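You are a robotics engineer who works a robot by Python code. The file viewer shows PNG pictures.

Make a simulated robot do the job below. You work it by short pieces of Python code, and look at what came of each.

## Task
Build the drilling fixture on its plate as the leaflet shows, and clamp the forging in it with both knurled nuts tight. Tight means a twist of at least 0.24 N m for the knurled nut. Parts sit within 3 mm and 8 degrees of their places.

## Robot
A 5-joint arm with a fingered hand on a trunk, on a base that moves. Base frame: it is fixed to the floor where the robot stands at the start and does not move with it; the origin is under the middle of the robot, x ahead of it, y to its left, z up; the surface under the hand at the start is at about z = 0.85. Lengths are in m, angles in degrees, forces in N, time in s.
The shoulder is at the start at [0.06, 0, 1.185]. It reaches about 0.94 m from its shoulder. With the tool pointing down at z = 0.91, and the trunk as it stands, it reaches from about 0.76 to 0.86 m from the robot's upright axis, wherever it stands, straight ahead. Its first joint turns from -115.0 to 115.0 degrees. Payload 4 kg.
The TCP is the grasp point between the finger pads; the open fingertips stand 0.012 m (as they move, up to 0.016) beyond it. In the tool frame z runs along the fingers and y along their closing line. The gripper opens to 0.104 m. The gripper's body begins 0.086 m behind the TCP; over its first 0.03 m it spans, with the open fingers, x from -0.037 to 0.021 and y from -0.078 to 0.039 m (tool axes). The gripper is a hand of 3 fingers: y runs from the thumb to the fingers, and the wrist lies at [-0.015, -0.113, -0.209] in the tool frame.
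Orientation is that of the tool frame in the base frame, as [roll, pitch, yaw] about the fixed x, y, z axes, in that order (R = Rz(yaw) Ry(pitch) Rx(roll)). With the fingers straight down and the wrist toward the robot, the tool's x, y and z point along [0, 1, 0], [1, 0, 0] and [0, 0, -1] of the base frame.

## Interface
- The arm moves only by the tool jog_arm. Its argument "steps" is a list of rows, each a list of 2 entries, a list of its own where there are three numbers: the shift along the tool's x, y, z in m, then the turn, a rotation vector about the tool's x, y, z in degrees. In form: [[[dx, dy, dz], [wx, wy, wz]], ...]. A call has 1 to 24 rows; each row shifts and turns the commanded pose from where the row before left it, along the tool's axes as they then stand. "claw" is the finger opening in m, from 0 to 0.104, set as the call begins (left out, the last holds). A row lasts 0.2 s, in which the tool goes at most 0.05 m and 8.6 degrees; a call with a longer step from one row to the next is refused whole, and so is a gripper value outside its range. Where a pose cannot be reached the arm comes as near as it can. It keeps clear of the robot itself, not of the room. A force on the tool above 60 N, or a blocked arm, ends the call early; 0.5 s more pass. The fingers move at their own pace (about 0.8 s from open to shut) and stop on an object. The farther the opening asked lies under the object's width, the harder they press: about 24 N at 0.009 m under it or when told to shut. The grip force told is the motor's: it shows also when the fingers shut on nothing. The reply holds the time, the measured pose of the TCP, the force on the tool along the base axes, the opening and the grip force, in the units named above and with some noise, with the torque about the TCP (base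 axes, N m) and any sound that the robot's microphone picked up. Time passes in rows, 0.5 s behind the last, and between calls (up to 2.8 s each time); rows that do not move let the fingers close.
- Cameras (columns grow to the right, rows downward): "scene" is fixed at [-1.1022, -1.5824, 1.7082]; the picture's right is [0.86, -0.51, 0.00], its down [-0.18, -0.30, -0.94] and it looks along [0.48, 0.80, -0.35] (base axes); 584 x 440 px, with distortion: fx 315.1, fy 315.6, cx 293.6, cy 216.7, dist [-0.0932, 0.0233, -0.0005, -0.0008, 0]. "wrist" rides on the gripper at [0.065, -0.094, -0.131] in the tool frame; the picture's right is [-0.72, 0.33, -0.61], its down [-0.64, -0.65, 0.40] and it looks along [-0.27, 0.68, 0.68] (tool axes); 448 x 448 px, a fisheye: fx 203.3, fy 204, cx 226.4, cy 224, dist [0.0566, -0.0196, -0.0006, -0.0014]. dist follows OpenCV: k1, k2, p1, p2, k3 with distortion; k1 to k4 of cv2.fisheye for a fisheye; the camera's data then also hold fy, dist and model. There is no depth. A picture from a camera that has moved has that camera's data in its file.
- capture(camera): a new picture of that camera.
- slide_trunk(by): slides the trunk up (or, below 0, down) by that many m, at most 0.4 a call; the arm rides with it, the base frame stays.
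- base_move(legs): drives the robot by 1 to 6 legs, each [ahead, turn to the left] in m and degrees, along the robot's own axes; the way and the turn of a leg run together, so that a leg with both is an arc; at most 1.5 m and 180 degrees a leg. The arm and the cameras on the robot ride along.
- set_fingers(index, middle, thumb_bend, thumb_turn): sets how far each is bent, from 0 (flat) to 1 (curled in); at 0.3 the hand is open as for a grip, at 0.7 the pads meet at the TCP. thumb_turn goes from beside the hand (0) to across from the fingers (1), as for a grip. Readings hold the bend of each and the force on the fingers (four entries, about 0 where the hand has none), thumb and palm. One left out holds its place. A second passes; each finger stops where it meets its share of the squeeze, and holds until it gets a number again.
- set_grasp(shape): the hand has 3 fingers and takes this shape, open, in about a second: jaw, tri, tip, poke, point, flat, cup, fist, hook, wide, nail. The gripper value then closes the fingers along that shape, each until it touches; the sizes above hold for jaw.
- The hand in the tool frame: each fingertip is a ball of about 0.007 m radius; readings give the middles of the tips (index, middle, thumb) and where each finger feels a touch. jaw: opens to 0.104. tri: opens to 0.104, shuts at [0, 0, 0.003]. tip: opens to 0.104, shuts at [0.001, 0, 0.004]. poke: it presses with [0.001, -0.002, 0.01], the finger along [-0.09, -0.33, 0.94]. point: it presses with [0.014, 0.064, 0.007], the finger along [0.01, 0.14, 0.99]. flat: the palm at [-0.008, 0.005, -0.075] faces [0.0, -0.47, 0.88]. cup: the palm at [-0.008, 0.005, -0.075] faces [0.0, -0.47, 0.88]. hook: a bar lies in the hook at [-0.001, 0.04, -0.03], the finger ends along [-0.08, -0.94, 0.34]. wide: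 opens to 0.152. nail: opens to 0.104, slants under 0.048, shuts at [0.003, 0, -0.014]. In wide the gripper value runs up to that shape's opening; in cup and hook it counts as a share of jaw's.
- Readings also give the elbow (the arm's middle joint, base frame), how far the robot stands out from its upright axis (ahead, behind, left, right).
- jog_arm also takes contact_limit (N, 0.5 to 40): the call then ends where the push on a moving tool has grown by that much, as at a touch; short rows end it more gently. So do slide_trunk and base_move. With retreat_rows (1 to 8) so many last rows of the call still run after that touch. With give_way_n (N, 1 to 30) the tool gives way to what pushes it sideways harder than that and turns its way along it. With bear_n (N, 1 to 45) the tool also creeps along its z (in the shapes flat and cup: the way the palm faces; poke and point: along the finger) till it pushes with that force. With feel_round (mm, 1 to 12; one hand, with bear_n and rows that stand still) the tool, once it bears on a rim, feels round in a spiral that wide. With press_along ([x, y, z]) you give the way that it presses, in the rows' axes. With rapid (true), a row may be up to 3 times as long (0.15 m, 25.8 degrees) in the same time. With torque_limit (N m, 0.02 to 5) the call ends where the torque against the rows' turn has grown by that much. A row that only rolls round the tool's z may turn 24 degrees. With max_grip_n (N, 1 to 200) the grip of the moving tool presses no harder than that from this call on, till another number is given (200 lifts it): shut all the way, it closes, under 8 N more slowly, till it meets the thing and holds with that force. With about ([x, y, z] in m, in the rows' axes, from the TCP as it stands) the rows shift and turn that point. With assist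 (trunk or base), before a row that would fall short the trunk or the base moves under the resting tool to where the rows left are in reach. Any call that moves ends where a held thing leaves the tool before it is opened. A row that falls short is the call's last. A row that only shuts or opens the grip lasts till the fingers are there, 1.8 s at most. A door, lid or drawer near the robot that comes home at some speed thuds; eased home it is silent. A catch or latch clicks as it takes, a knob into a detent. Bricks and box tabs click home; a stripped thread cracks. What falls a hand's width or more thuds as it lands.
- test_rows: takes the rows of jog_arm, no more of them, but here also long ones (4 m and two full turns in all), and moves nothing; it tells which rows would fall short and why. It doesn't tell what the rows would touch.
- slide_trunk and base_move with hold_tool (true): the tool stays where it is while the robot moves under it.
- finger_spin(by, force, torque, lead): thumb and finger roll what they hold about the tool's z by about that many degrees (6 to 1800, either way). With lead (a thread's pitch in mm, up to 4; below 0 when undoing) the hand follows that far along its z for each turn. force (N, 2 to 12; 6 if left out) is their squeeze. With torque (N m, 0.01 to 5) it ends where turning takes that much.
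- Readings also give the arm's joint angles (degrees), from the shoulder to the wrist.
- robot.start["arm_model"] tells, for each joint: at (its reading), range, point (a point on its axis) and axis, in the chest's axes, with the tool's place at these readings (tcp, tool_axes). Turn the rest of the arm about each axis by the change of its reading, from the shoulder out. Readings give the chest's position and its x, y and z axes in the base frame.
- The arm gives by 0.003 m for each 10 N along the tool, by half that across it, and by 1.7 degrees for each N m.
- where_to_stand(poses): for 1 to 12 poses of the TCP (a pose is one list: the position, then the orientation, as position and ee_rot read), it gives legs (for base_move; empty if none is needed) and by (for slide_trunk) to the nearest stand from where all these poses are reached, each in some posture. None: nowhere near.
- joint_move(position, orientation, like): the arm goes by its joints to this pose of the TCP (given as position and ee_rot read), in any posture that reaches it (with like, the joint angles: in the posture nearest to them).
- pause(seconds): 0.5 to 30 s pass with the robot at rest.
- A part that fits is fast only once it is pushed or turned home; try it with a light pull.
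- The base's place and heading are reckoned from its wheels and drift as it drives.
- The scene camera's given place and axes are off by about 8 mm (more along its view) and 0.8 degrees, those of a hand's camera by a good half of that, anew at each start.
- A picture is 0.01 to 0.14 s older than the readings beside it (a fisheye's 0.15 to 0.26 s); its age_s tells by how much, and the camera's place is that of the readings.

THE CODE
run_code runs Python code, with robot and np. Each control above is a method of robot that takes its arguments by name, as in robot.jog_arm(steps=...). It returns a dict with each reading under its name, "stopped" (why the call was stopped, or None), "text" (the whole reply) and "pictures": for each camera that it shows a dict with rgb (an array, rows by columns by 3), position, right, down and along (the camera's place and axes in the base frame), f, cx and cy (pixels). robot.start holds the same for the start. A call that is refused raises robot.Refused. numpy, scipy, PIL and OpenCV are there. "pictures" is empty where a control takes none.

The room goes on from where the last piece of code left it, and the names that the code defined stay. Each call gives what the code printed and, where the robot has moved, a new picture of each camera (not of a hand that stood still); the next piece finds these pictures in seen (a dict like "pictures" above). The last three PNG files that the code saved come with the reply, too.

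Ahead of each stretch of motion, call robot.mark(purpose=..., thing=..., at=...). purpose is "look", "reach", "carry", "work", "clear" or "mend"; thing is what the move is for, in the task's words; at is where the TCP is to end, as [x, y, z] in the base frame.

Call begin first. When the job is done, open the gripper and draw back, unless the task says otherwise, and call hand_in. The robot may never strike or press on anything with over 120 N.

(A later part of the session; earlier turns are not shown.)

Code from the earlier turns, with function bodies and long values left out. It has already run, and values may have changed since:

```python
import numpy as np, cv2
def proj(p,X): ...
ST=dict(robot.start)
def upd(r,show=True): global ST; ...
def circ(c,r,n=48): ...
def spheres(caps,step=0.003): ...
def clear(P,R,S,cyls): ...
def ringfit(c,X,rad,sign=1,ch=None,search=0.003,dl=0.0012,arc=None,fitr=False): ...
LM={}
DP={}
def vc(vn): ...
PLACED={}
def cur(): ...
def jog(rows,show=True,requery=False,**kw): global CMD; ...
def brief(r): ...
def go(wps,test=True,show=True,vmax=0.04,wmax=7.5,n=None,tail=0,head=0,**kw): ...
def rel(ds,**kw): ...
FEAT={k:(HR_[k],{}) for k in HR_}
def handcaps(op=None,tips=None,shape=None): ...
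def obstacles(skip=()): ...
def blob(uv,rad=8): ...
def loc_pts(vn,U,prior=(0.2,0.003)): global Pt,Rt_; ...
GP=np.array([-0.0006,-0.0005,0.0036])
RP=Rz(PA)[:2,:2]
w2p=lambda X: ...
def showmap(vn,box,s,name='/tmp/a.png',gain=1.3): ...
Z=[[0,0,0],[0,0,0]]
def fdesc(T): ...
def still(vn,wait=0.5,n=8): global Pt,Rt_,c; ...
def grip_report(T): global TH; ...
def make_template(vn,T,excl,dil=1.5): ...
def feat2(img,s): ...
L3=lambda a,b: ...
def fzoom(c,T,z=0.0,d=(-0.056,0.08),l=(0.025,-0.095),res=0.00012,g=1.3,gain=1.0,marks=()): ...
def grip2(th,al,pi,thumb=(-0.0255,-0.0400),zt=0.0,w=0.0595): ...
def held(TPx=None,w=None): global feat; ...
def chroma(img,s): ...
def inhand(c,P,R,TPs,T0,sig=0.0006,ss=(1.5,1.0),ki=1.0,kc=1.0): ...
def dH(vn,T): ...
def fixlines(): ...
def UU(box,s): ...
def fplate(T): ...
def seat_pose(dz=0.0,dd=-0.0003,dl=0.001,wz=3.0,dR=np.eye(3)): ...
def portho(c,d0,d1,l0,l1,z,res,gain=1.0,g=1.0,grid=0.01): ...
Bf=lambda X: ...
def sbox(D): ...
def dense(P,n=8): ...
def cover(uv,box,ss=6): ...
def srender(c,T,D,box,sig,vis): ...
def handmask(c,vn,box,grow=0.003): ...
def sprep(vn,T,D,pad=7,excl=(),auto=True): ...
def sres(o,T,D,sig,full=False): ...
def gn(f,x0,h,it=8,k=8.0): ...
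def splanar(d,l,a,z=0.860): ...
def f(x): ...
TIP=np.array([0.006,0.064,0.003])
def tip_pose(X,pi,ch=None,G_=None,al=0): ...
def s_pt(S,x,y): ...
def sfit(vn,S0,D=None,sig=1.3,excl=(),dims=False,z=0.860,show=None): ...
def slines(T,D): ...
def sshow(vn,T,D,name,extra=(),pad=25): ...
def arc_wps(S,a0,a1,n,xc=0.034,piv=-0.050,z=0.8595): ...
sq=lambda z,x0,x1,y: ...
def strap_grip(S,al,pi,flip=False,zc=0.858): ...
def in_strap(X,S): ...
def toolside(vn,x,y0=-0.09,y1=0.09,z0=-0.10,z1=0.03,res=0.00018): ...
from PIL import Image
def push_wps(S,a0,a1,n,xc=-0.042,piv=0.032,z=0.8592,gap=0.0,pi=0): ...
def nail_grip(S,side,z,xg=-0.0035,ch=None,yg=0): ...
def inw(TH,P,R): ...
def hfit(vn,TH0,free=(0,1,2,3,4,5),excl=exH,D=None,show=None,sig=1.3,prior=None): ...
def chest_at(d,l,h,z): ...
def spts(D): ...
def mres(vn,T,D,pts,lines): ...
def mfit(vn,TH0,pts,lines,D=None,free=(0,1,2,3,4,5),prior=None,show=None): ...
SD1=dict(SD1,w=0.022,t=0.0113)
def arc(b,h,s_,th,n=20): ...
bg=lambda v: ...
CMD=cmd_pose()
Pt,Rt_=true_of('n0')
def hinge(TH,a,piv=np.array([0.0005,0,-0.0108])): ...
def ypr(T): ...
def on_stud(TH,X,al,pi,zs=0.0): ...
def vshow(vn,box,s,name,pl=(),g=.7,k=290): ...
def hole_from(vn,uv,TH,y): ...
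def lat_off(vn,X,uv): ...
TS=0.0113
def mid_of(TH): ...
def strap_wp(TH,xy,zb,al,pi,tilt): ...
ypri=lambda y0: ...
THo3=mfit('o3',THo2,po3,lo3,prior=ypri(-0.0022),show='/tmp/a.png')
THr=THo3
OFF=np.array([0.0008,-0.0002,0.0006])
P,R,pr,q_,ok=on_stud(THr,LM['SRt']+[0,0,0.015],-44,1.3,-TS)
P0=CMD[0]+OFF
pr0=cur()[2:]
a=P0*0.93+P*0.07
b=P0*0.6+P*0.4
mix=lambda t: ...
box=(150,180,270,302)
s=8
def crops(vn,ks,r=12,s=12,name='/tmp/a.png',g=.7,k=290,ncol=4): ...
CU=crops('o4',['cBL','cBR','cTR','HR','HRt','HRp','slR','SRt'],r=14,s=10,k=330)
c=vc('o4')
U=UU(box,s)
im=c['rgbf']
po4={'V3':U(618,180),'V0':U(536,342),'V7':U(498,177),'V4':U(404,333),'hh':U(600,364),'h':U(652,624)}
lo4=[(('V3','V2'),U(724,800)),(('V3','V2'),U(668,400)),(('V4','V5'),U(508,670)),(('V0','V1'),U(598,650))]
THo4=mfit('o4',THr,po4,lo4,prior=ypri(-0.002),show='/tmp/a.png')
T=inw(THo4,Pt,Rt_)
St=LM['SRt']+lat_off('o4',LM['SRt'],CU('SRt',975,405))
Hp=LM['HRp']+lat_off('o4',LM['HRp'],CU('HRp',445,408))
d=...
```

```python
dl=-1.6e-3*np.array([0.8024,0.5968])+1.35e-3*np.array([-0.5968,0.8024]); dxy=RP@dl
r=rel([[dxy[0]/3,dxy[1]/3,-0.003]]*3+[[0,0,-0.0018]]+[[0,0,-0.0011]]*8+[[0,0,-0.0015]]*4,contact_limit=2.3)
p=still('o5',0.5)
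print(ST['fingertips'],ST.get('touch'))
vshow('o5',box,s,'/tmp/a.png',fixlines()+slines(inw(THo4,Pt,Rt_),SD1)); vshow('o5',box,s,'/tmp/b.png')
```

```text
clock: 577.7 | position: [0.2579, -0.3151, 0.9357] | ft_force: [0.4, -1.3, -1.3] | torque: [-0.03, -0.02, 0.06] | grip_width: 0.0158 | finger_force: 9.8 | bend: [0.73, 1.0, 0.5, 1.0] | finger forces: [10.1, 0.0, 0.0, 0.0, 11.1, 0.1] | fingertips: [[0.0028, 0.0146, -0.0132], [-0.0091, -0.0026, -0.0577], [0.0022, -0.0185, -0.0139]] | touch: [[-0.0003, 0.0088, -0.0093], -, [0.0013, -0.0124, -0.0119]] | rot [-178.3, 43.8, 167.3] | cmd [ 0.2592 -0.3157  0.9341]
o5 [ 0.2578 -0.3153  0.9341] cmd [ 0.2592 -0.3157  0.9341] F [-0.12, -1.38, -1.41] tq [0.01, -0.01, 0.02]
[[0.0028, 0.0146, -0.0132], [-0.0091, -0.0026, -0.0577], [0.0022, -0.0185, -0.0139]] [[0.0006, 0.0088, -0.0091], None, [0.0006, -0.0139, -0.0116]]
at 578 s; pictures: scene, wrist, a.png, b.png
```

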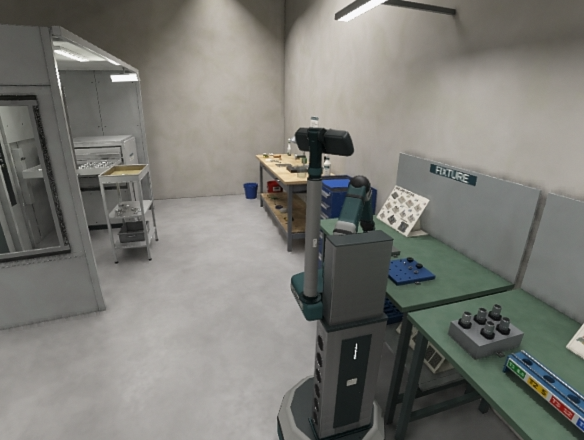

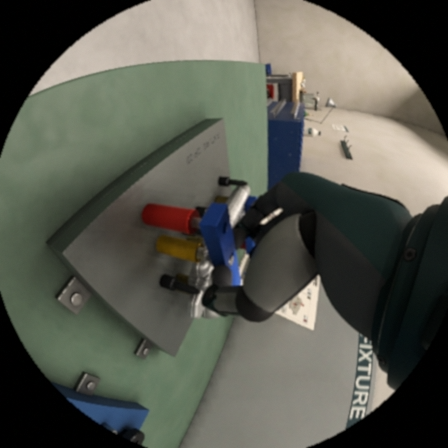

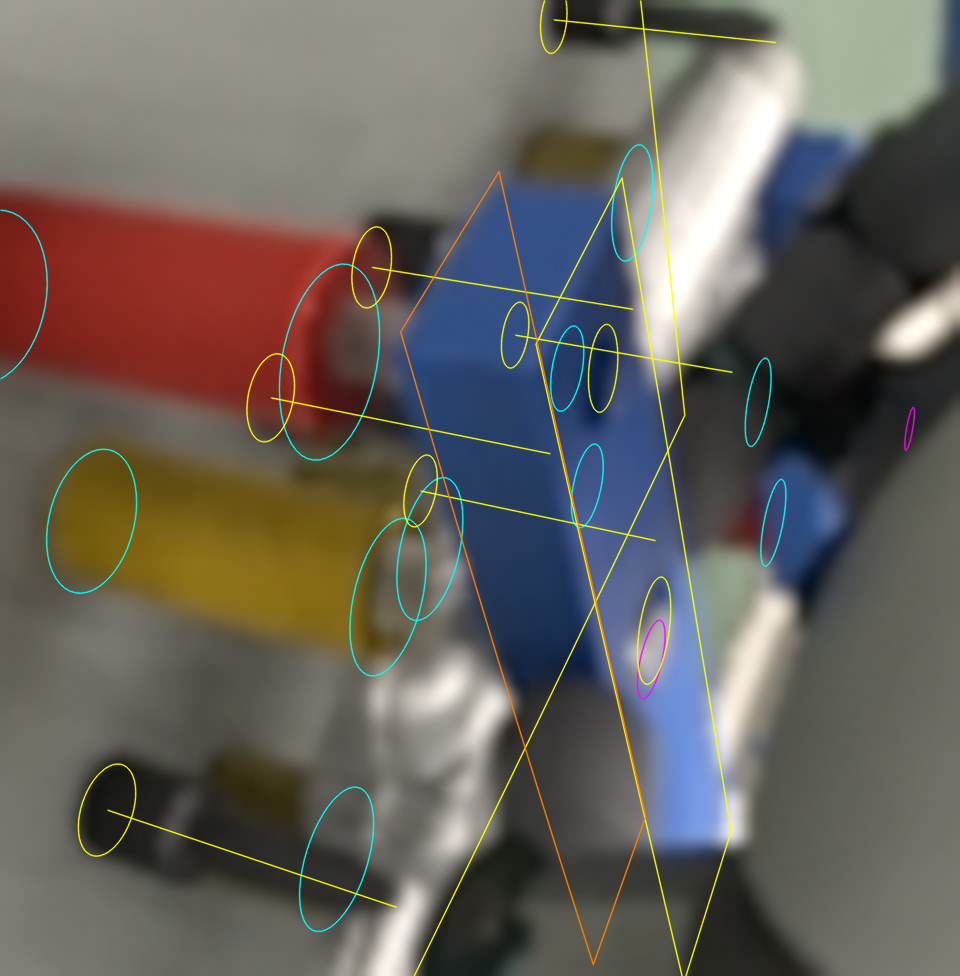

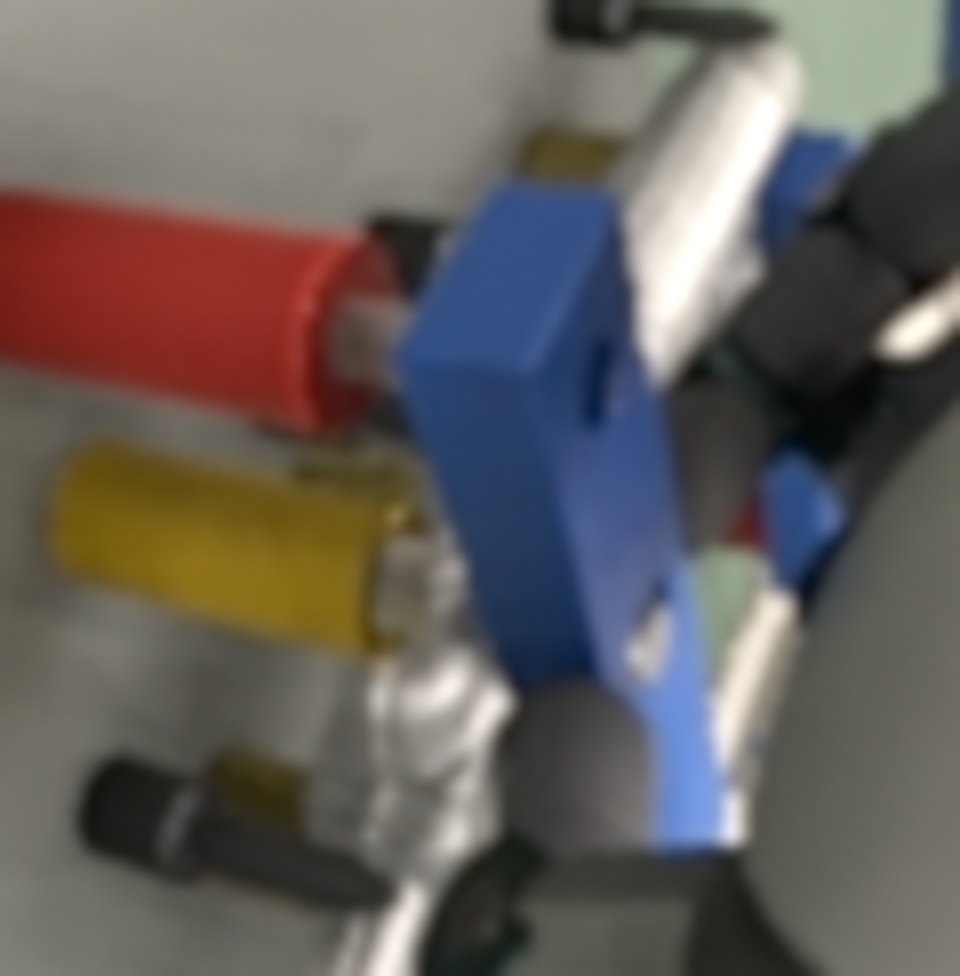

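```python
CU=crops('o5',['cBL','cBR','cTR','HR','HRt','HRp','slR','P1t'],r=14,s=10,k=330)
im=c['rgbf']; print(np.arange(220,229)); print((im[219:236,220:229,2]).round(0).astype(int))
for x in(193,195,197): y=im[213:233,x,0]-im[213:233,x,1]; print(x,y.round(0).astype(int))
for x in(160,170,180,186):
    y=(im[198:240,x,0]-im[198:240,x,1]); m=y.max(); k=np.where(y>m/2)[0]; a_=k[0]-(y[k[0]]-m/2)/(y[k[0]]-y[k[0]-1]); b_=k[-1]+(y[k[-1]]-m/2)/(y[k[-1]]-y[k[-1]+1]); print(x,198+(a_+b_)/2,b_-a_)
```

```text
[220 221 222 223 224 225 226 227 228]
[[78 65 57 52 50 48 49 46 50]
 [73 63 57 53 49 47 48 47 52]
 [66 60 57 52 47 44 46 48 54]
 [61 58 56 50 42 38 42 47 56]
 [59 57 54 47 37 33 39 49 58]
 [58 56 53 45 34 31 40 52 59]
 [58 56 52 43 34 33 43 56 63]
 [58 56 50 41 33 36 48 61 68]
 [59 56 49 39 32 38 53 66 71]
 [59 57 49 39 33 40 57 69 74]
 [61 58 50 39 32 42 61 73 76]
 [62 59 50 39 34 47 69 80 80]
 [63 61 52 40 37 51 72 82 82]
 [65 63 56 47 46 58 74 82 82]
 [68 67 63 58 59 70 79 83 83]
 [70 71 71 70 72 78 85 86 85]
 [72 74 76 77 79 84 87 87 86]]
193 [53 48 45 41 35 28 22 17 14 13 12 12 14 16 20 24 25 26 24 20]
195 [43 42 40 36 29 22 16 13 11 10 10 10 11 13 16 19 20 18 14 10]
197 [34 36 36 33 28 22 16 12 10  9  8  8  8  9  9 10  8  6  4  2]
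160 215.4799531698227 22.079309344291687
170 217.28011336922646 23.025980174541473
180 218.958237439394 23.5683736205101
186 220.16136955842376 23.865785472095013
at 578 s; pictures: a.png
```

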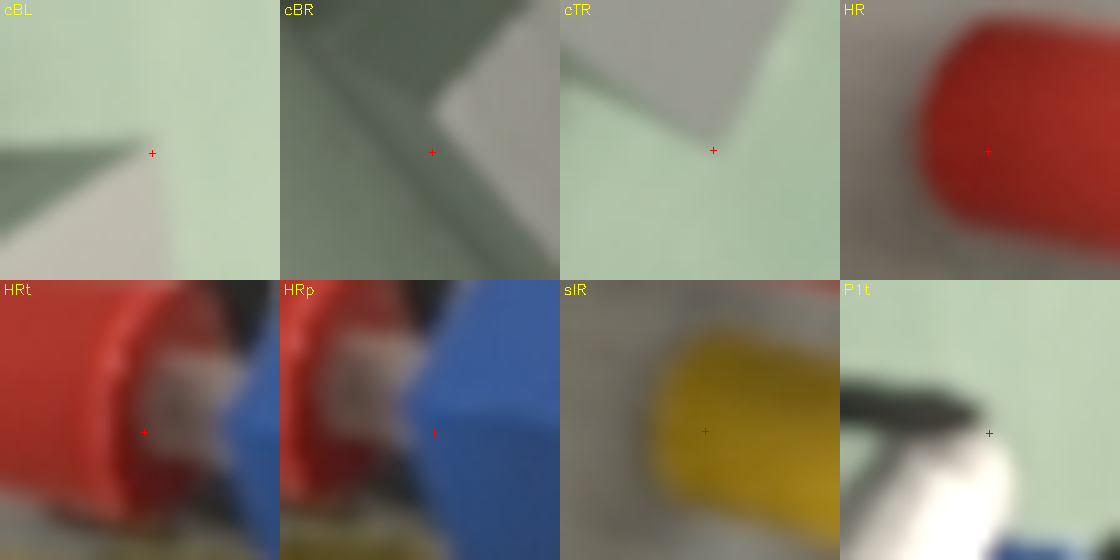

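```python
loc_pts('o5',{'cBL':CU('cBL',152,134),'cBR':CU('cBR',430,113),'cTR':CU('cTR',716,150),'HR':CU('HR',988,124),'HRt':CU('HRt',160,398),'slR':CU('slR',708,416),'P1t':CU('P1t',982,415)},prior=(0.3,0.004))
c=vc('o5')
po5={'V3':U(615,193),'V0':U(532,372),'V7':U(505,182),'V4':U(396,360),'hh':np.array([224.1,227.1]),'h':U(650,634)}
lo5=[(('V3','V2'),U(719,800)),(('V3','V2'),U(665,400)),(('V4','V5'),U(508,680)),(('V0','V1'),U(600,670))]
THo5=mfit('o5',THo4,po5,lo5,prior=ypri(-0.0025),show='/tmp/a.png')
T=inw(THo5,Pt,Rt_)
St=LM['SRt']+lat_off('o5',LM['SRt'],U(650,643)); Hp=LM['HRp']+lat_off('o5',LM['HRp'],(186,220.2))
print('stud',w2p(St[:2]),'peg',w2p(Hp[:2]),'dir',bg(w2p(Hp[:2])-w2p(St[:2])))
for nm,x,X in(('mid',0,St),('heel',SD1['hh'],Hp)):
    hb=T[0]+T[1]@[x,0,-TS]; d=X-c['position']; d[2]=0; d/=np.linalg.norm(d); n=np.cross([0,0,1.],d)
    print(nm,w2p(hb[:2]),hb[2].round(4),'target-hole along',round((X-hb)@d*1e3,2),'left',round((X-hb)@n*1e3,2),RP.T@d[:2])
```

```text
[0.48 0.35 0.14 0.6  0.23 0.75 0.71] [ 0.49 -0.28  0.18] [ 2.2 -1.8 -1. ] true [ 0.26   -0.3171  0.9331] OFF [ 0.8 -1.4 -1. ]
o5 dx [ 0.   0.6 -0.1 -1.1 -1.2  2.6] sd [0.4 0.3 0.2 0.6 0.3 0.5] res [ 1.  -0.2  0.   0.1 -0.9 -0.1 -0.1 -0.6  0.7  0.6  0.1  0.1  0.6 -0.9 -1.2  0.4  0.4] 
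  yaw,pitch,roll [-178.     1.8    1.6] hole [-0.0438 -0.055 ] 0.9447 in tool [-0.0012 -0.0022 -0.015 ]
stud [-0.042  -0.0548] peg [-0.0765 -0.0543] dir (179.2, 0.034)
mid [-0.0434 -0.0553] 0.9334 target-hole along 1.46 left -0.36 [0.808  0.5892]
heel [-0.0773 -0.0565] 0.9324 target-hole along 2.13 left 1.02 [0.7039 0.7103]
at 578 s; pictures: a.png
```

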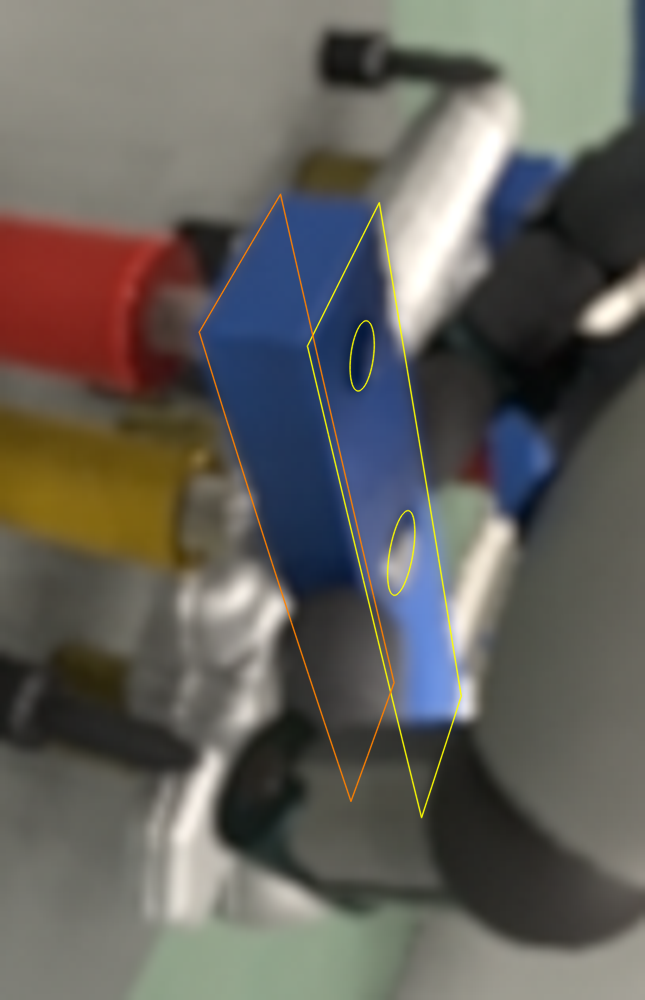

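```python
dxy=RP@np.array([0.0002,-0.0004])
r=rel([[dxy[0]/2,dxy[1]/2,-0.0015]]*2+[[0,0,-0.0012]]*12,contact_limit=4)
p=still('o6',0.5)
print(ST['fingertips'],ST.get('touch'))
vshow('o6',box,s,'/tmp/b.png')
```

```text
clock: 581.2 | position: [0.2598, -0.3167, 0.9211] | ft_force: [-2.5, 0.4, -2.1] | torque: [0.0, -0.01, -0.02] | grip_width: 0.0156 | finger_force: 10.3 | bend: [0.73, 1.0, 0.5, 1.0] | finger forces: [10.9, 0.2, 0.1, 0.1, 11.1, 0.0] | fingertips: [[0.0028, 0.0146, -0.0132], [-0.0091, -0.0026, -0.0577], [0.0022, -0.0185, -0.0139]] | touch: [[0.0004, 0.0091, -0.009], -, [-0.0003, -0.012, -0.0121]] | stopped in row 12: the force on the tool changed by as much as was asked; the commanded pose now lies on the row's line, as far along as the tool got | rot [-178.1, 43.8, 167.4] | cmd [ 0.259  -0.3172  0.9208]
o6 [ 0.2597 -0.3169  0.922 ] cmd [ 0.259  -0.3172  0.9208] F [-2.82, 0.79, -1.7] tq [-0.02, -0.03, -0.03]
[[0.0028, 0.0146, -0.0132], [-0.0091, -0.0026, -0.0577], [0.0022, -0.0185, -0.0139]] [[-0.0008, 0.0089, -0.0087], None, [-0.0001, -0.0132, -0.0112]]
at 582 s; pictures: scene, wrist, b.png
```

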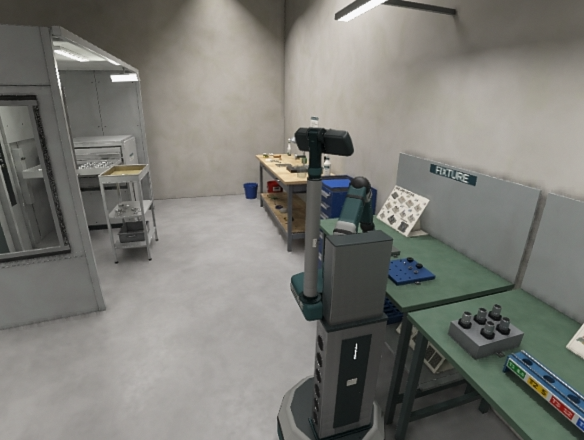

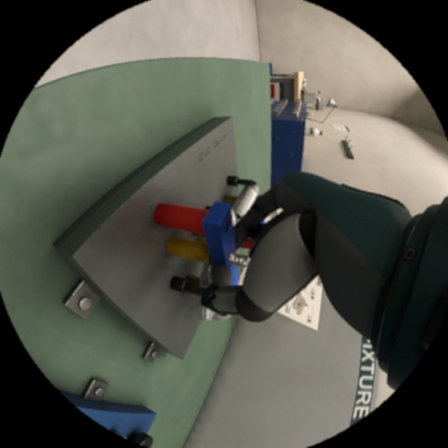

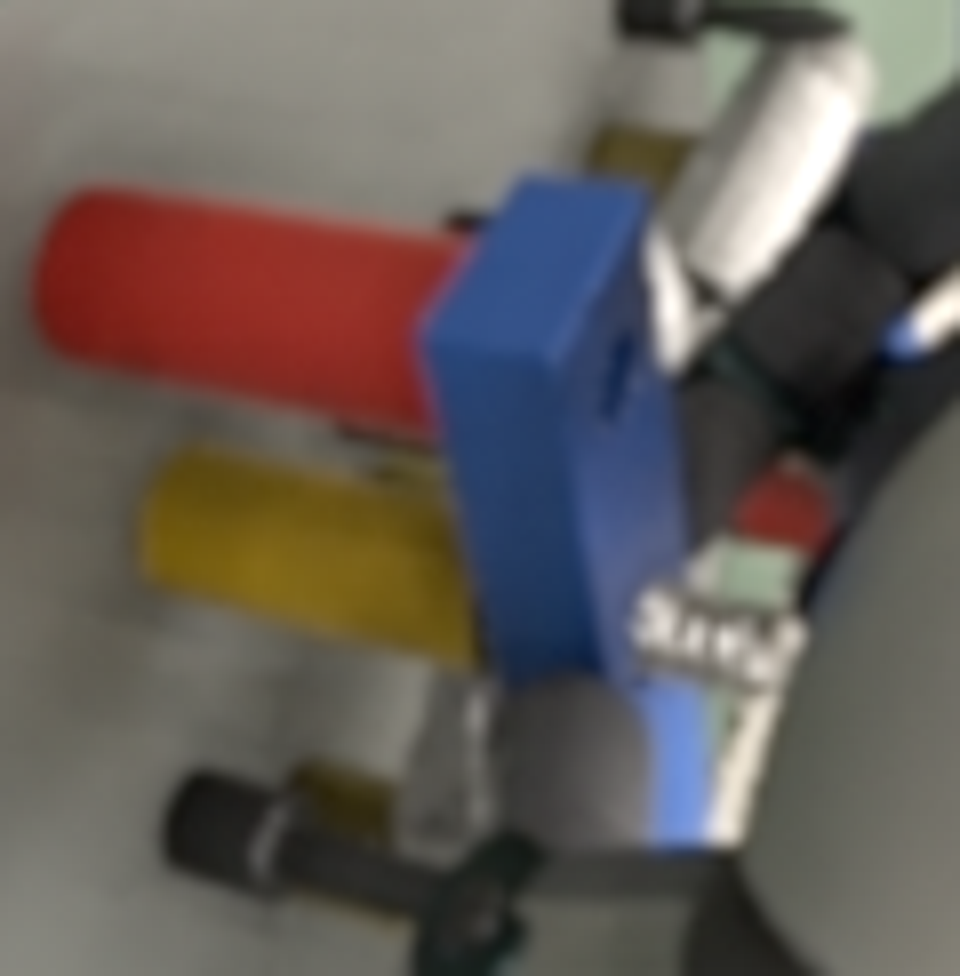

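```python
r=rel([[-0.0004,0.0001,-0.0006]]*2+[[0,0,0]]*2,contact_limit=5)
robot.mark(purpose='clear',thing='strap',at=[float(x) for x in CMD[0]+[0,0,0.04]])
r=rel([[0,0,0],[0,0,0.002],[0,0,0.004],[0,0,0.007],[0,0,0.009],[0,0,0.009],[0,0,0.006],[0,0,0.003],[0,0,0],[0,0,0]],claw=0.033)
p=still('o7',0)
vshow('o7',(110,160,270,330),5.5,'/tmp/a.png')
```

```text
clock: 582.7 | position: [0.2594, -0.317, 0.9202] | ft_force: [-0.7, 1.6, 1.7] | mean force: [-1.57, 0.9, 1.49] | torque: [0.03, 0.0, -0.01] | grip_width: 0.0159 | finger_force: 10.1 | bend: [0.73, 1.0, 0.5, 1.0] | finger forces: [11.7, 0.0, 0.0, 0.0, 11.3, 0.0] | fingertips: [[0.0028, 0.0146, -0.0132], [-0.0091, -0.0026, -0.0577], [0.0022, -0.0185, -0.0139]] | touch: [[0.0003, 0.0093, -0.0096], -, [0.0003, -0.0132, -0.011]] | rot [-178.4, 43.9, 167.1] | cmd [ 0.2582 -0.317   0.9196]
clock: 585.5 | position: [0.2585, -0.3174, 0.961] | ft_force: [-0.8, 0.8, 0.0] | mean force: [0.0, 0.21, 0.03] | torque: [-0.03, -0.01, -0.01] | grip_width: 0.0334 | finger_force: 0.0 | bend: [0.68, 0.93, 0.49, 1.0] | finger forces: [0.1, 0.1, 0.1, 0.1, 0.0, 0.0] | fingertips: [[0.0017, 0.0239, -0.0134], [-0.0095, -0.0035, -0.047], [0.0012, -0.0248, -0.0149]] | rot [-178.2, 43.8, 167.3] | cmd [ 0.2582 -0.317   0.9596]
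o7 [ 0.2599 -0.3175  0.9613] cmd [ 0.2582 -0.317   0.9596] F [0.0, 0.21, 0.03] tq [-0.03, -0.01, -0.01]
at 586 s; pictures: scene, wrist, a.png
```

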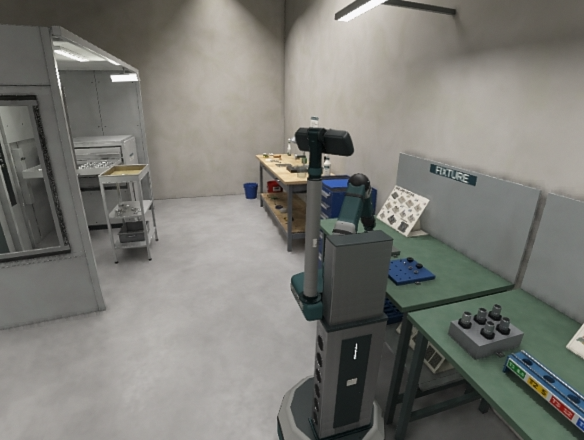

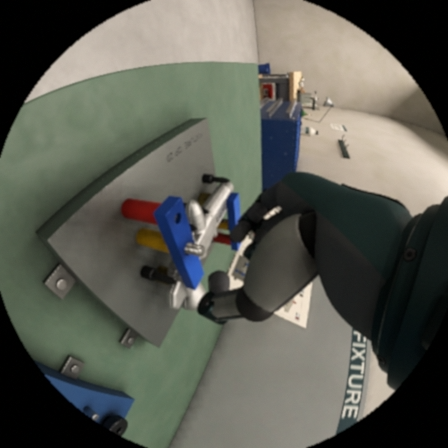

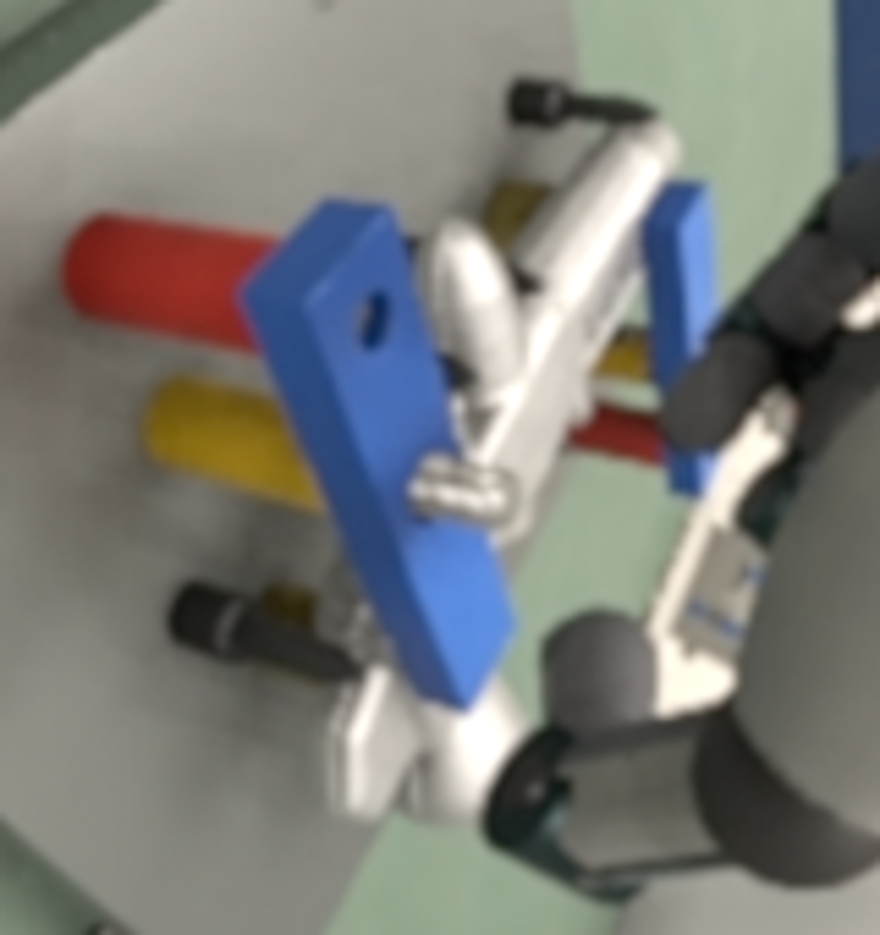

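```python
U7=UU((110,160,270,330),5.5)
po7={'V3':U7(390,204),'V0':U7(305,303),'V7':U7(328,198),'V4':U7(241,292),'V2':U7(517,624),'V1':U7(466,711),'hh':U7(373,320)}
T0=splanar(-0.0426,-0.054,180,0.931); THw=(Rt_.T@(T0[0]-Pt),Rt_.T@T0[1])
THR=mfit('o7',THw,po7,[],show='/tmp/b.png')
print(PLACED, GP if 'GP' in globals() else None, TIP)
print(FEAT['w0'],FEAT['tr1'])
```

```text
o7 dx [-2.2 -1.9 -0.3 -0.2  0.5 -0.7] sd [0.9 0.8 0.7 0.8 0.4 0.4] res [ 0.4  0.4  0.1 -0.2 -0.1  0.1 -0.4 -0.3 -0.2 -0.4  0.2  0.3 -0.1  0. ] 
  yaw,pitch,roll [179.3   0.5  -0.2] hole [-0.0404 -0.0521] 0.9307 in tool [0.0256 0.0021 0.0177]
{'C': (0.0102, 0.019), 'B': (0.0102, 0.019), 'A': (0.0102, 0.019), 'P4': (0.0045, 0.041), 'P1': (0.0045, 0.041), 'P3': (0.0045, 0.041), 'P5': (0.0045, 0.041), 'P6': (0.0045, 0.041), 'P2': (0.0045, 0.041), 'HL': (0.009, 0.05), 'HR': (0.009, 0.05), 'slL': (0.0085, 0.0395), 'slR': (0.0085, 0.0395)} [-0.0006 -0.0005  0.0036] [0.006 0.064 0.003]
(0.0115, {'sign': -1, 'ch': (1, 0.5, 0)}) (0.0056, {'sign': 1, 'ch': (0.3, 0.5, 1)})
at 586 s; pictures: b.png
```

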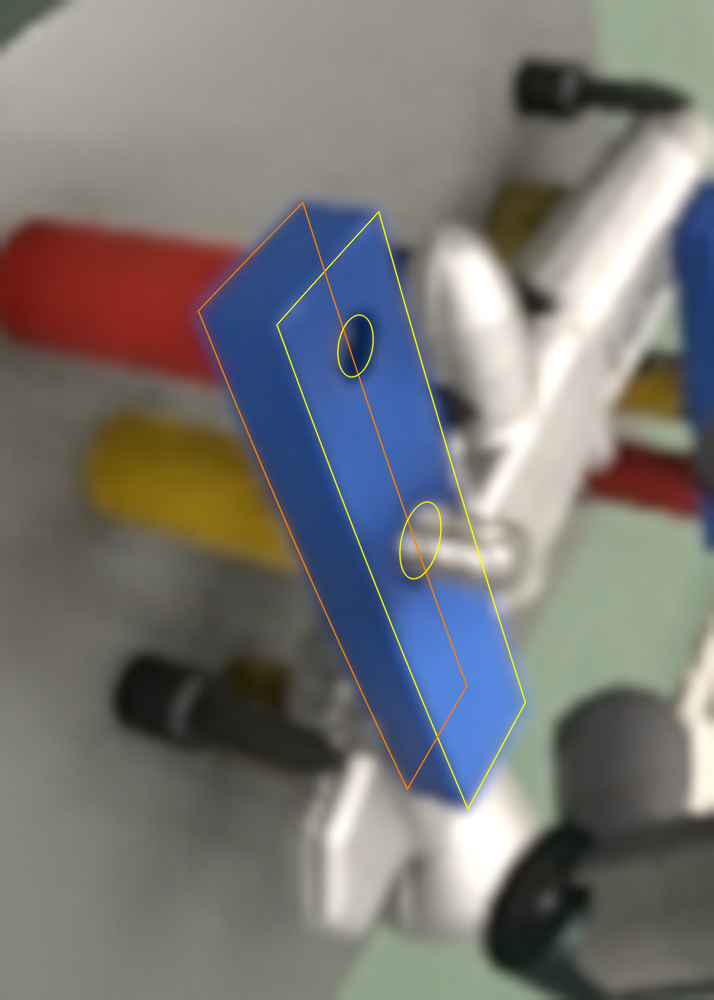

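```python
OFF=np.array([0.0008,-0.0005,0.0])
P,R,pr,q_,ok=tip_pose(np.r_[LM['w0'][:2],0.925],0,G_=GP); print(P,q_.round(1),ok)
robot.mark(purpose='reach',thing='washer',at=[float(x) for x in np.r_[P[:2],0.886]])
P0=CMD[0]+OFF; pr0=cur()[2:]; mix=lambda t:np.array(pr0)*(1-t)+np.array(pr)*t
a=P0*0.7+P*0.3; a[2]=0.968; b=P0*0.25+P*0.75; b[2]=0.955
r=go([np.r_[a,mix(.3)],np.r_[b,mix(.78)],np.r_[P,pr]],vmax=0.04)
r=upd(robot.set_grasp(shape='tip'),False); brief(r)
p=still('w0',0)
showmap('w0',(0,0,448,448),2.2,'/tmp/a.png',gain=1.2)
```

```text
[ 0.263  -0.6033  0.9286] [ 73.9  26.8   0.  114.7   0.    1.6  -0. ] True
clock: 589.1 | position: [0.2638, -0.6027, 0.9285] | ft_force: [0.3, -0.9, -0.6] | torque: [-0.01, 0.01, 0.04] | grip_width: 0.0334 | finger_force: 0.1 | bend: [0.68, 0.93, 0.49, 1.0] | finger forces: [0.0, 0.1, 0.0, 0.1, 0.0, 0.0] | fingertips: [[0.0017, 0.0239, -0.0134], [-0.0095, -0.0035, -0.047], [0.0012, -0.0248, -0.0149]] | rot [-179.9, 0.0, 92.6] | cmd [ 0.2622 -0.6028  0.9286]
clock: 590.0 | position: [0.2638, -0.6027, 0.9286] | ft_force: [0.3, -1.1, -0.5] | torque: [0.02, -0.03, 0.0] | grip_width: 0.0939 | finger_force: 0.0 | bend: [0.31, 0.93, 0.33, 0.97] | finger forces: [0.1, 0.1, 0.0, 0.0, 0.1, 0.1] | fingertips: [[0.0005, 0.0581, 0.0019], [-0.0095, -0.0035, -0.047], [0.0014, -0.0586, 0.0023]] | rot [-179.9, 0.0, 92.6] | cmd [ 0.2622 -0.6028  0.9286]
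w0 [ 0.2622 -0.6038  0.9298] cmd [ 0.2622 -0.6028  0.9286] F [0.0, 0.21, 0.03] tq [0.02, -0.03, 0.0]
at 590 s; pictures: scene, wrist, a.png
```

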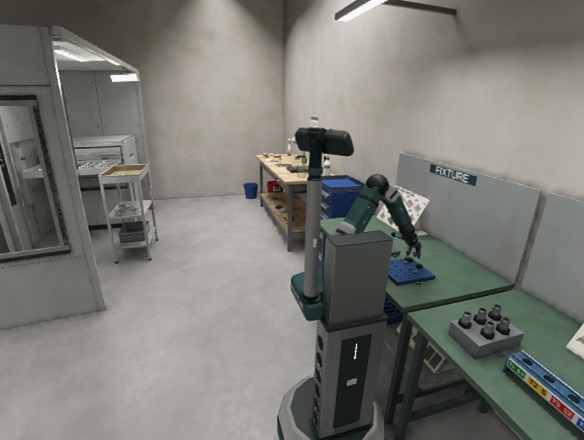

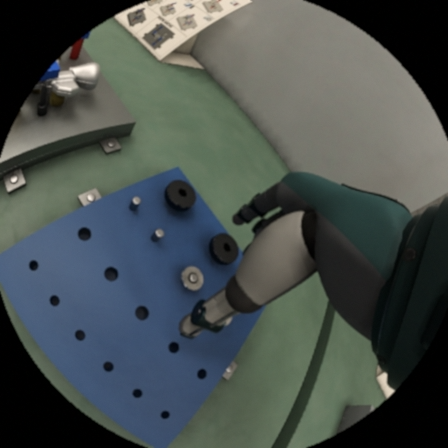

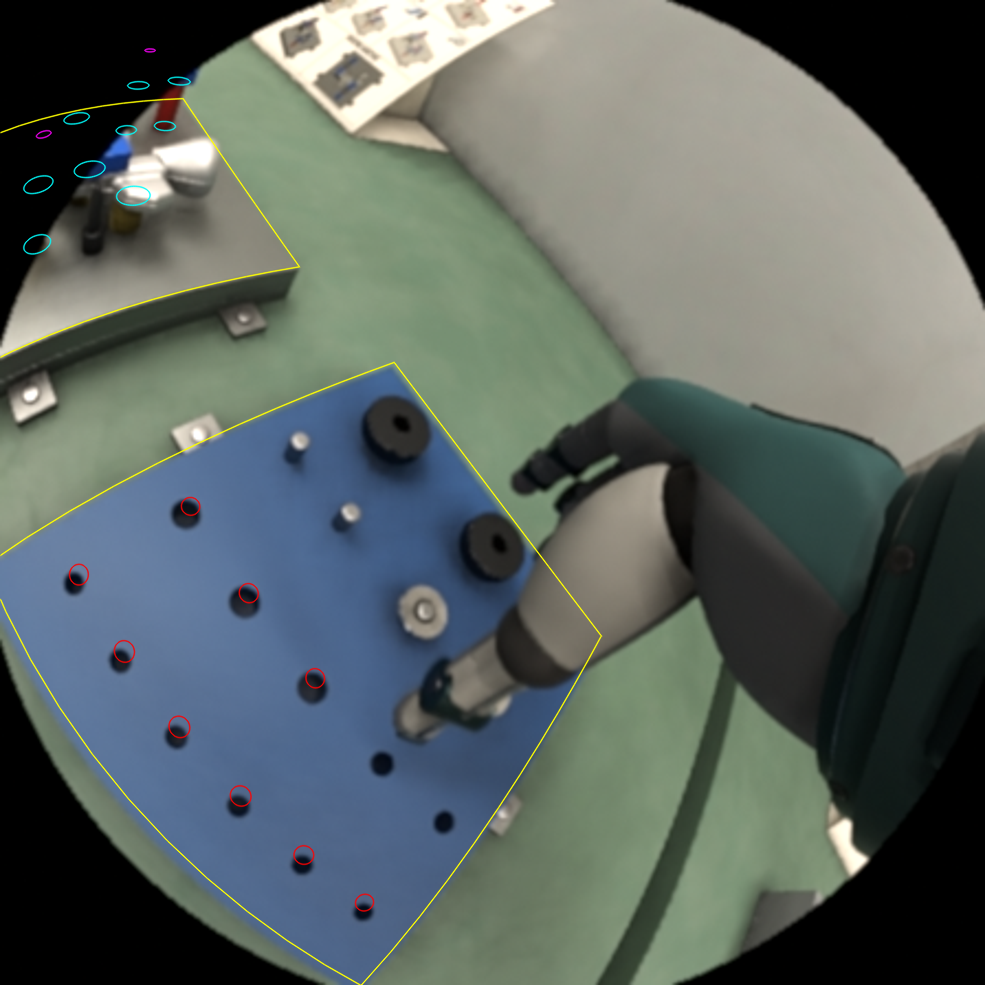

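```python
I=c['rgbf']@np.array([.3,.5,1.]); k_=1/2.2
g0={'tr0':(186,514),'tr1':(245,602),'tr2':(312,688),'tq0':(74,583),'tq1':(120,661),'tq2':(176,737),'tq3':(238,805),'tq4':(302,863),'tq5':(363,911),'th0':(382,764)}
Uo={k:blob(np.array(v)*k_-.27,10 if k[1]=='r' else 8) for k,v in g0.items()}
loc_pts('w0',Uo,prior=(0.2,0.005)); c=vc('w0')
for k,rad,kw in(('w0',0.0117,dict(sign=-1,ch=(1,.5,0))),('n0',0.0177,dict(sign=1,ch=(0,.3,1),arc=(-60,60))),('n1',0.0177,dict(sign=1,ch=(0,.3,1),arc=(-60,60)))):
    X,sc_,r_=ringfit(c,LM[k],rad,fitr=k[0]=='w',**kw); print(k,((X-LM[k])*1e3).round(1),sc_,r_)
pl=[(circ(LM['w0'],0.0117),(255,255,0)),(circ(LM['n0'],0.0177),(255,255,0)),(circ(LM['n1'],0.0177),(255,255,0)),(circ(LM['n0'],0.005),(255,255,0)),(circ(LM['n1'],0.005),(255,255,0))]
vshow('w0',(150,170,260,305),7,'/tmp/a.png',pl,g=.55,k=330)
for k in('w0','w1','n0','n1'):
    for op in ((0.034,0.038) if k[0]=='w' else (0.046,0.05)):
        P,R,pr,q_,ok=tip_pose(np.r_[LM[k][:2],0.882 if k[0]=='w' else 0.886],0,G_=GP); print(k,op,clear(P,R,spheres(handcaps(op,shape='tip')),obstacles((k,))))
```

```text
[0.05 0.29 0.16 0.12 0.09 0.08 0.16 0.06 0.14 0.87] [ 0.04 -0.04  0.06] [ 4.1  1.3 -0.9] true [ 0.2663 -0.6025  0.9289] OFF [4.2 0.3 0.3]
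w0 [-0.5 -0.1  0. ] 8.55162239074707 0.012246073675428133
n0 [-0.8 -0.2  0. ] 5.943532466888428 0.0177
n1 [-1.1  0.2  0. ] 6.3233208656311035 0.0177
w0 0.034 (np.float64(0.002898899636570305), 'n1')
w0 0.038 (np.float64(0.002084750790817021), 'n1')
w1 0.034 (np.float64(0.01898668434322028), 'n1')
w1 0.038 (np.float64(0.018160303892941803), 'n1')
n0 0.046 (np.float64(0.04918458255497277), 'n1')
n0 0.05 (np.float64(0.04918458255497277), 'n1')
n1 0.046 (np.float64(0.008550103810871956), 'w0')
n1 0.05 (np.float64(0.006890229688831729), 'w0')
at 590 s; pictures: a.png
```

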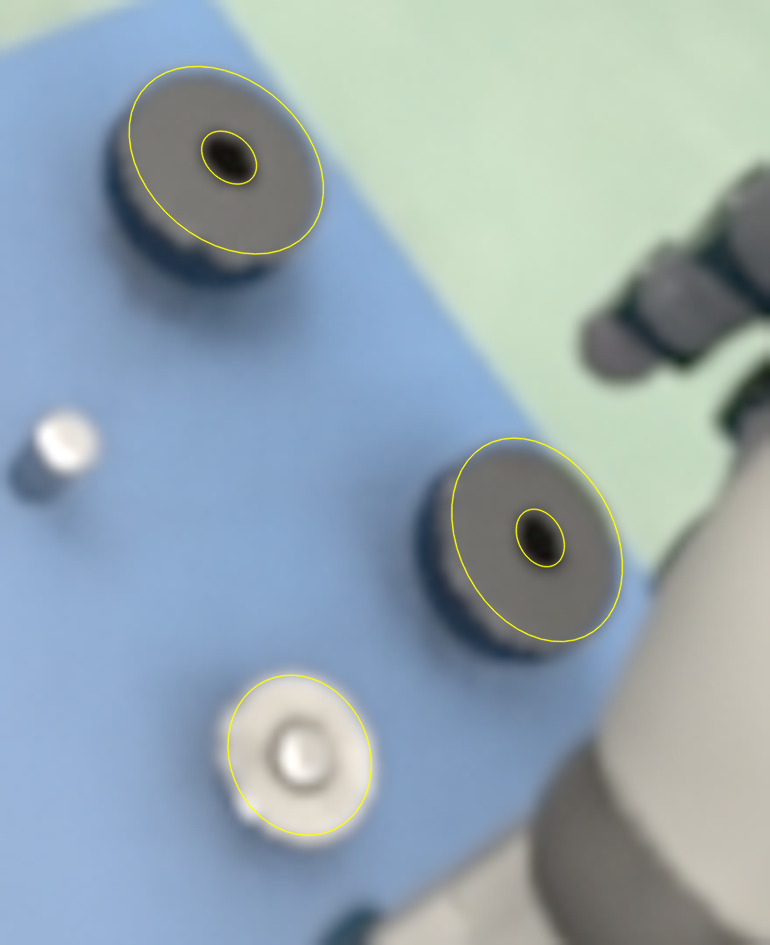

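```python
OFF=np.array([0.0042,0.0003,0.0003]); OFFT=OFF.copy()
P,R,pr,q_,ok=tip_pose(np.r_[LM['w0'][:2]+[-0.0002,0],0.8822],0,G_=GP)
r=go([np.r_[P+[0,0,0.02],pr]],vmax=0.005,claw=0.032,max_grip_n=20)
r=go([np.r_[P,pr]],vmax=0.003,contact_limit=3,tail=2)
p=still('w1',0)
tp=Pt+np.array(ST['fingertips'])@Rt_.T; print(ST['fingertips'])
I=c['rgbf']@np.array([.3,.5,1.]); DP['w1']=DP['w0'].copy(); c=vc('w1')
Uo={k:blob(proj(c,LM[k][None])[0],11 if k[1]=='r' else 9) for k in('tr0','tr1','tr2','tq1','tq2','tq3','tq4')}
loc_pts('w1',Uo,prior=(0.2,0.005)); c=vc('w1')
tp=Pt+np.array(ST['fingertips'])@Rt_.T; print((tp-LM['w0'])@Rt_, tp[:,2])
vshow('w1',(170,190,290,320),7,'/tmp/a.png',pl+[(circ(t,0.007),(255,0,0)) for t in tp[[0,2]]],g=.6,k=320)
```

```text
clock: 591.8 | position: [0.258, -0.6052, 0.9052] | ft_force: [-0.1, -0.4, -0.9] | torque: [-0.02, 0.02, 0.0] | grip_width: 0.0332 | finger_force: 0.1 | bend: [0.59, 0.93, 0.54, 1.0] | finger forces: [0.0, 0.0, 0.1, 0.1, 0.0, 0.0] | fingertips: [[0.0004, 0.0196, 0.0043], [-0.009, -0.0023, -0.0477], [-0.0001, -0.0258, 0.0028]] | rot [-179.9, 0.1, 92.4] | cmd [ 0.2586 -0.6036  0.9055]
clock: 593.7 | position: [0.2601, -0.6024, 0.886] | ft_force: [-0.3, 0.2, 0.2] | mean force: [-0.32, 0.05, 0.25] | torque: [0.0, 0.02, 0.02] | grip_width: 0.0309 | finger_force: 0.0 | bend: [0.57, 0.93, 0.58, 1.0] | finger forces: [0.0, 0.1, 0.0, 0.0, 0.0, 0.0] | fingertips: [[0.0001, 0.0234, 0.0044], [-0.0088, -0.0035, -0.0469], [-0.0002, -0.025, 0.0031]] | rot [-179.9, 0.0, 92.5] | cmd [ 0.2586 -0.6036  0.8855]
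w1 [ 0.2594 -0.6021  0.8858] cmd [ 0.2586 -0.6036  0.8855] F [-0.32, 0.05, 0.25] tq [0.0, 0.02, 0.02]
[[0.0001, 0.0234, 0.0044], [-0.0088, -0.0035, -0.0469], [-0.0002, -0.025, 0.0031]]
[0.4  0.52 0.14 0.11 0.2  0.03 0.18] [0.02 0.01 0.05] [ 3.3 -0.4 -0.6] true [ 0.2628 -0.6025  0.8852] OFF [ 4.2  1.1 -0.3]
[[ 0.0015  0.0237  0.0025]
 [-0.0074 -0.0032 -0.0488]
 [ 0.0012 -0.0247  0.0012]] [0.8807 0.9321 0.8822]
at 594 s; pictures: scene, wrist, a.png
```

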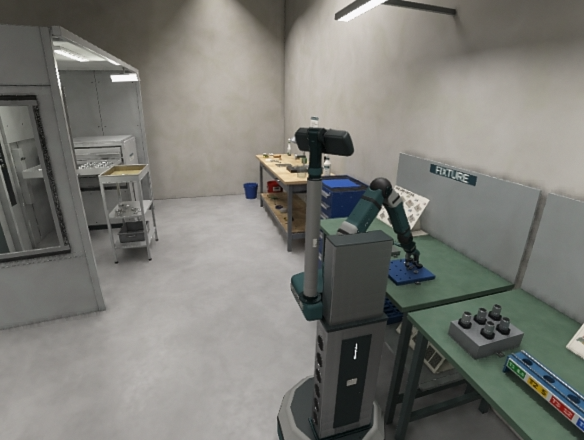

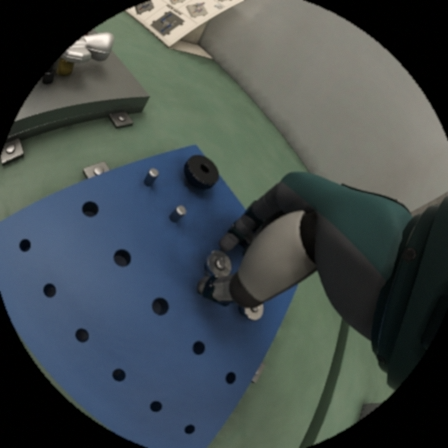

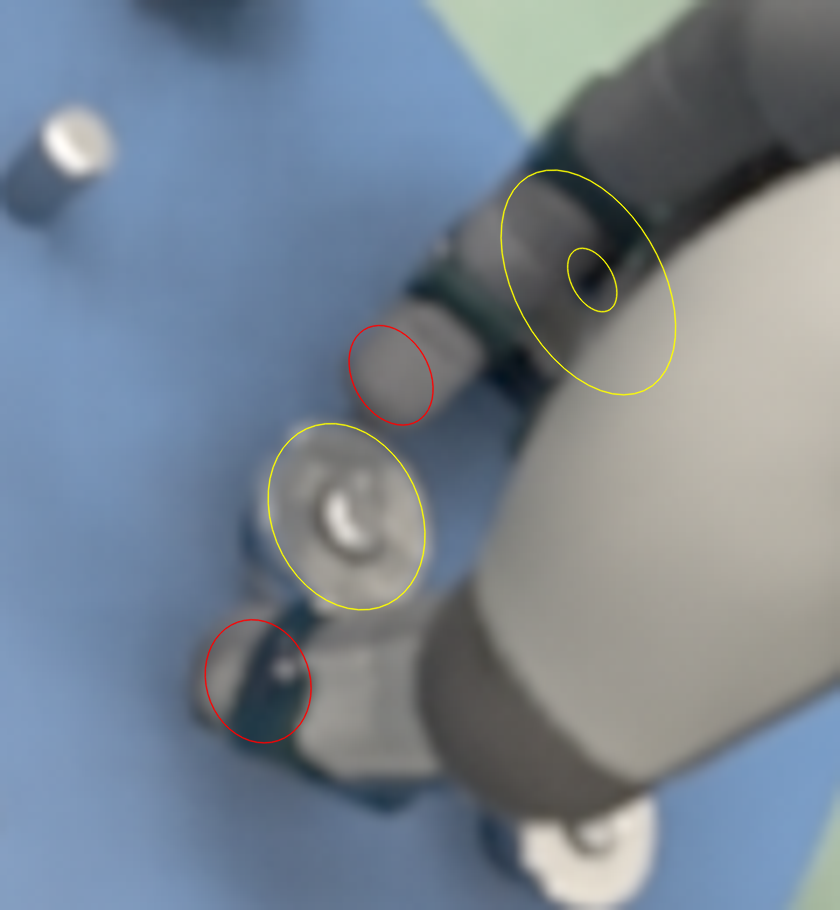

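```python
d=CMD[1]@[-0.001,0,0]+[0,0,0.0002]
r=rel([d,[0,0,0],[0,0,0],[0,0,0],[0,0,0],[0,0,0]],claw=0.0,max_grip_n=6)
if ST['finger_force']<4: r=jog([Z]*3)
print(ST['fingertips'],ST['finger forces'],ST.get('touch'))
ok_=ST['touch'][0] and ST['touch'][2] and 0.020<ST['touch'][0][1]-ST['touch'][2][1]<0.027
if ok_:
    robot.mark(purpose='carry',thing='washer',at=[float(x) for x in LM['SLt']-[0,0,0.003]])
    r=rel([[0,0,dz] for dz in(0.001,0.002,0.003,0.005,0.007,0.005,0.002,0,0)],contact_limit=5)
p=still('w2',0); print(ST['fingertips'],ST['finger forces'],ST.get('touch'))
vshow('w2',(185,225,255,305),12,'/tmp/a.png',g=.6,k=320)
```

```text
clock: 595.4 | position: [0.2591, -0.6046, 0.8848] | ft_force: [0.2, -0.2, 0.2] | mean force: [-0.64, -0.13, 0.21] | torque: [-0.03, -0.01, -0.01] | grip_width: 0.0157 | finger_force: 6.1 | bend: [0.67, 0.98, 0.64, 1.0] | finger forces: [3.0, 0.0, 0.1, 0.0, 3.7, 0.0] | fingertips: [[0.0007, 0.0118, 0.0032], [-0.0088, -0.003, -0.0554], [0.0011, -0.0134, 0.0017]] | touch: [[0.0022, 0.0073, 0.0041], -, [-0.0004, -0.0091, 0.0051]] | rot [-179.9, 0.0, 92.5] | cmd [ 0.2586 -0.6046  0.8857]
[[0.0007, 0.0118, 0.0032], [-0.0088, -0.003, -0.0554], [0.0011, -0.0134, 0.0017]] [3.0, 0.0, 0.1, 0.0, 3.7, 0.0] [[0.0022, 0.0073, 0.0041], None, [-0.0004, -0.0091, 0.0051]]
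w2 [ 0.2586 -0.6034  0.886 ] cmd [ 0.2586 -0.6046  0.8857] F [-0.64, -0.13, 0.21] tq [-0.03, -0.01, -0.01]
[[0.0007, 0.0118, 0.0032], [-0.0088, -0.003, -0.0554], [0.0011, -0.0134, 0.0017]] [3.0, 0.0, 0.1, 0.0, 3.7, 0.0] [[0.0022, 0.0073, 0.0041], None, [-0.0004, -0.0091, 0.0051]]
at 595 s; pictures: scene, wrist, a.png
```

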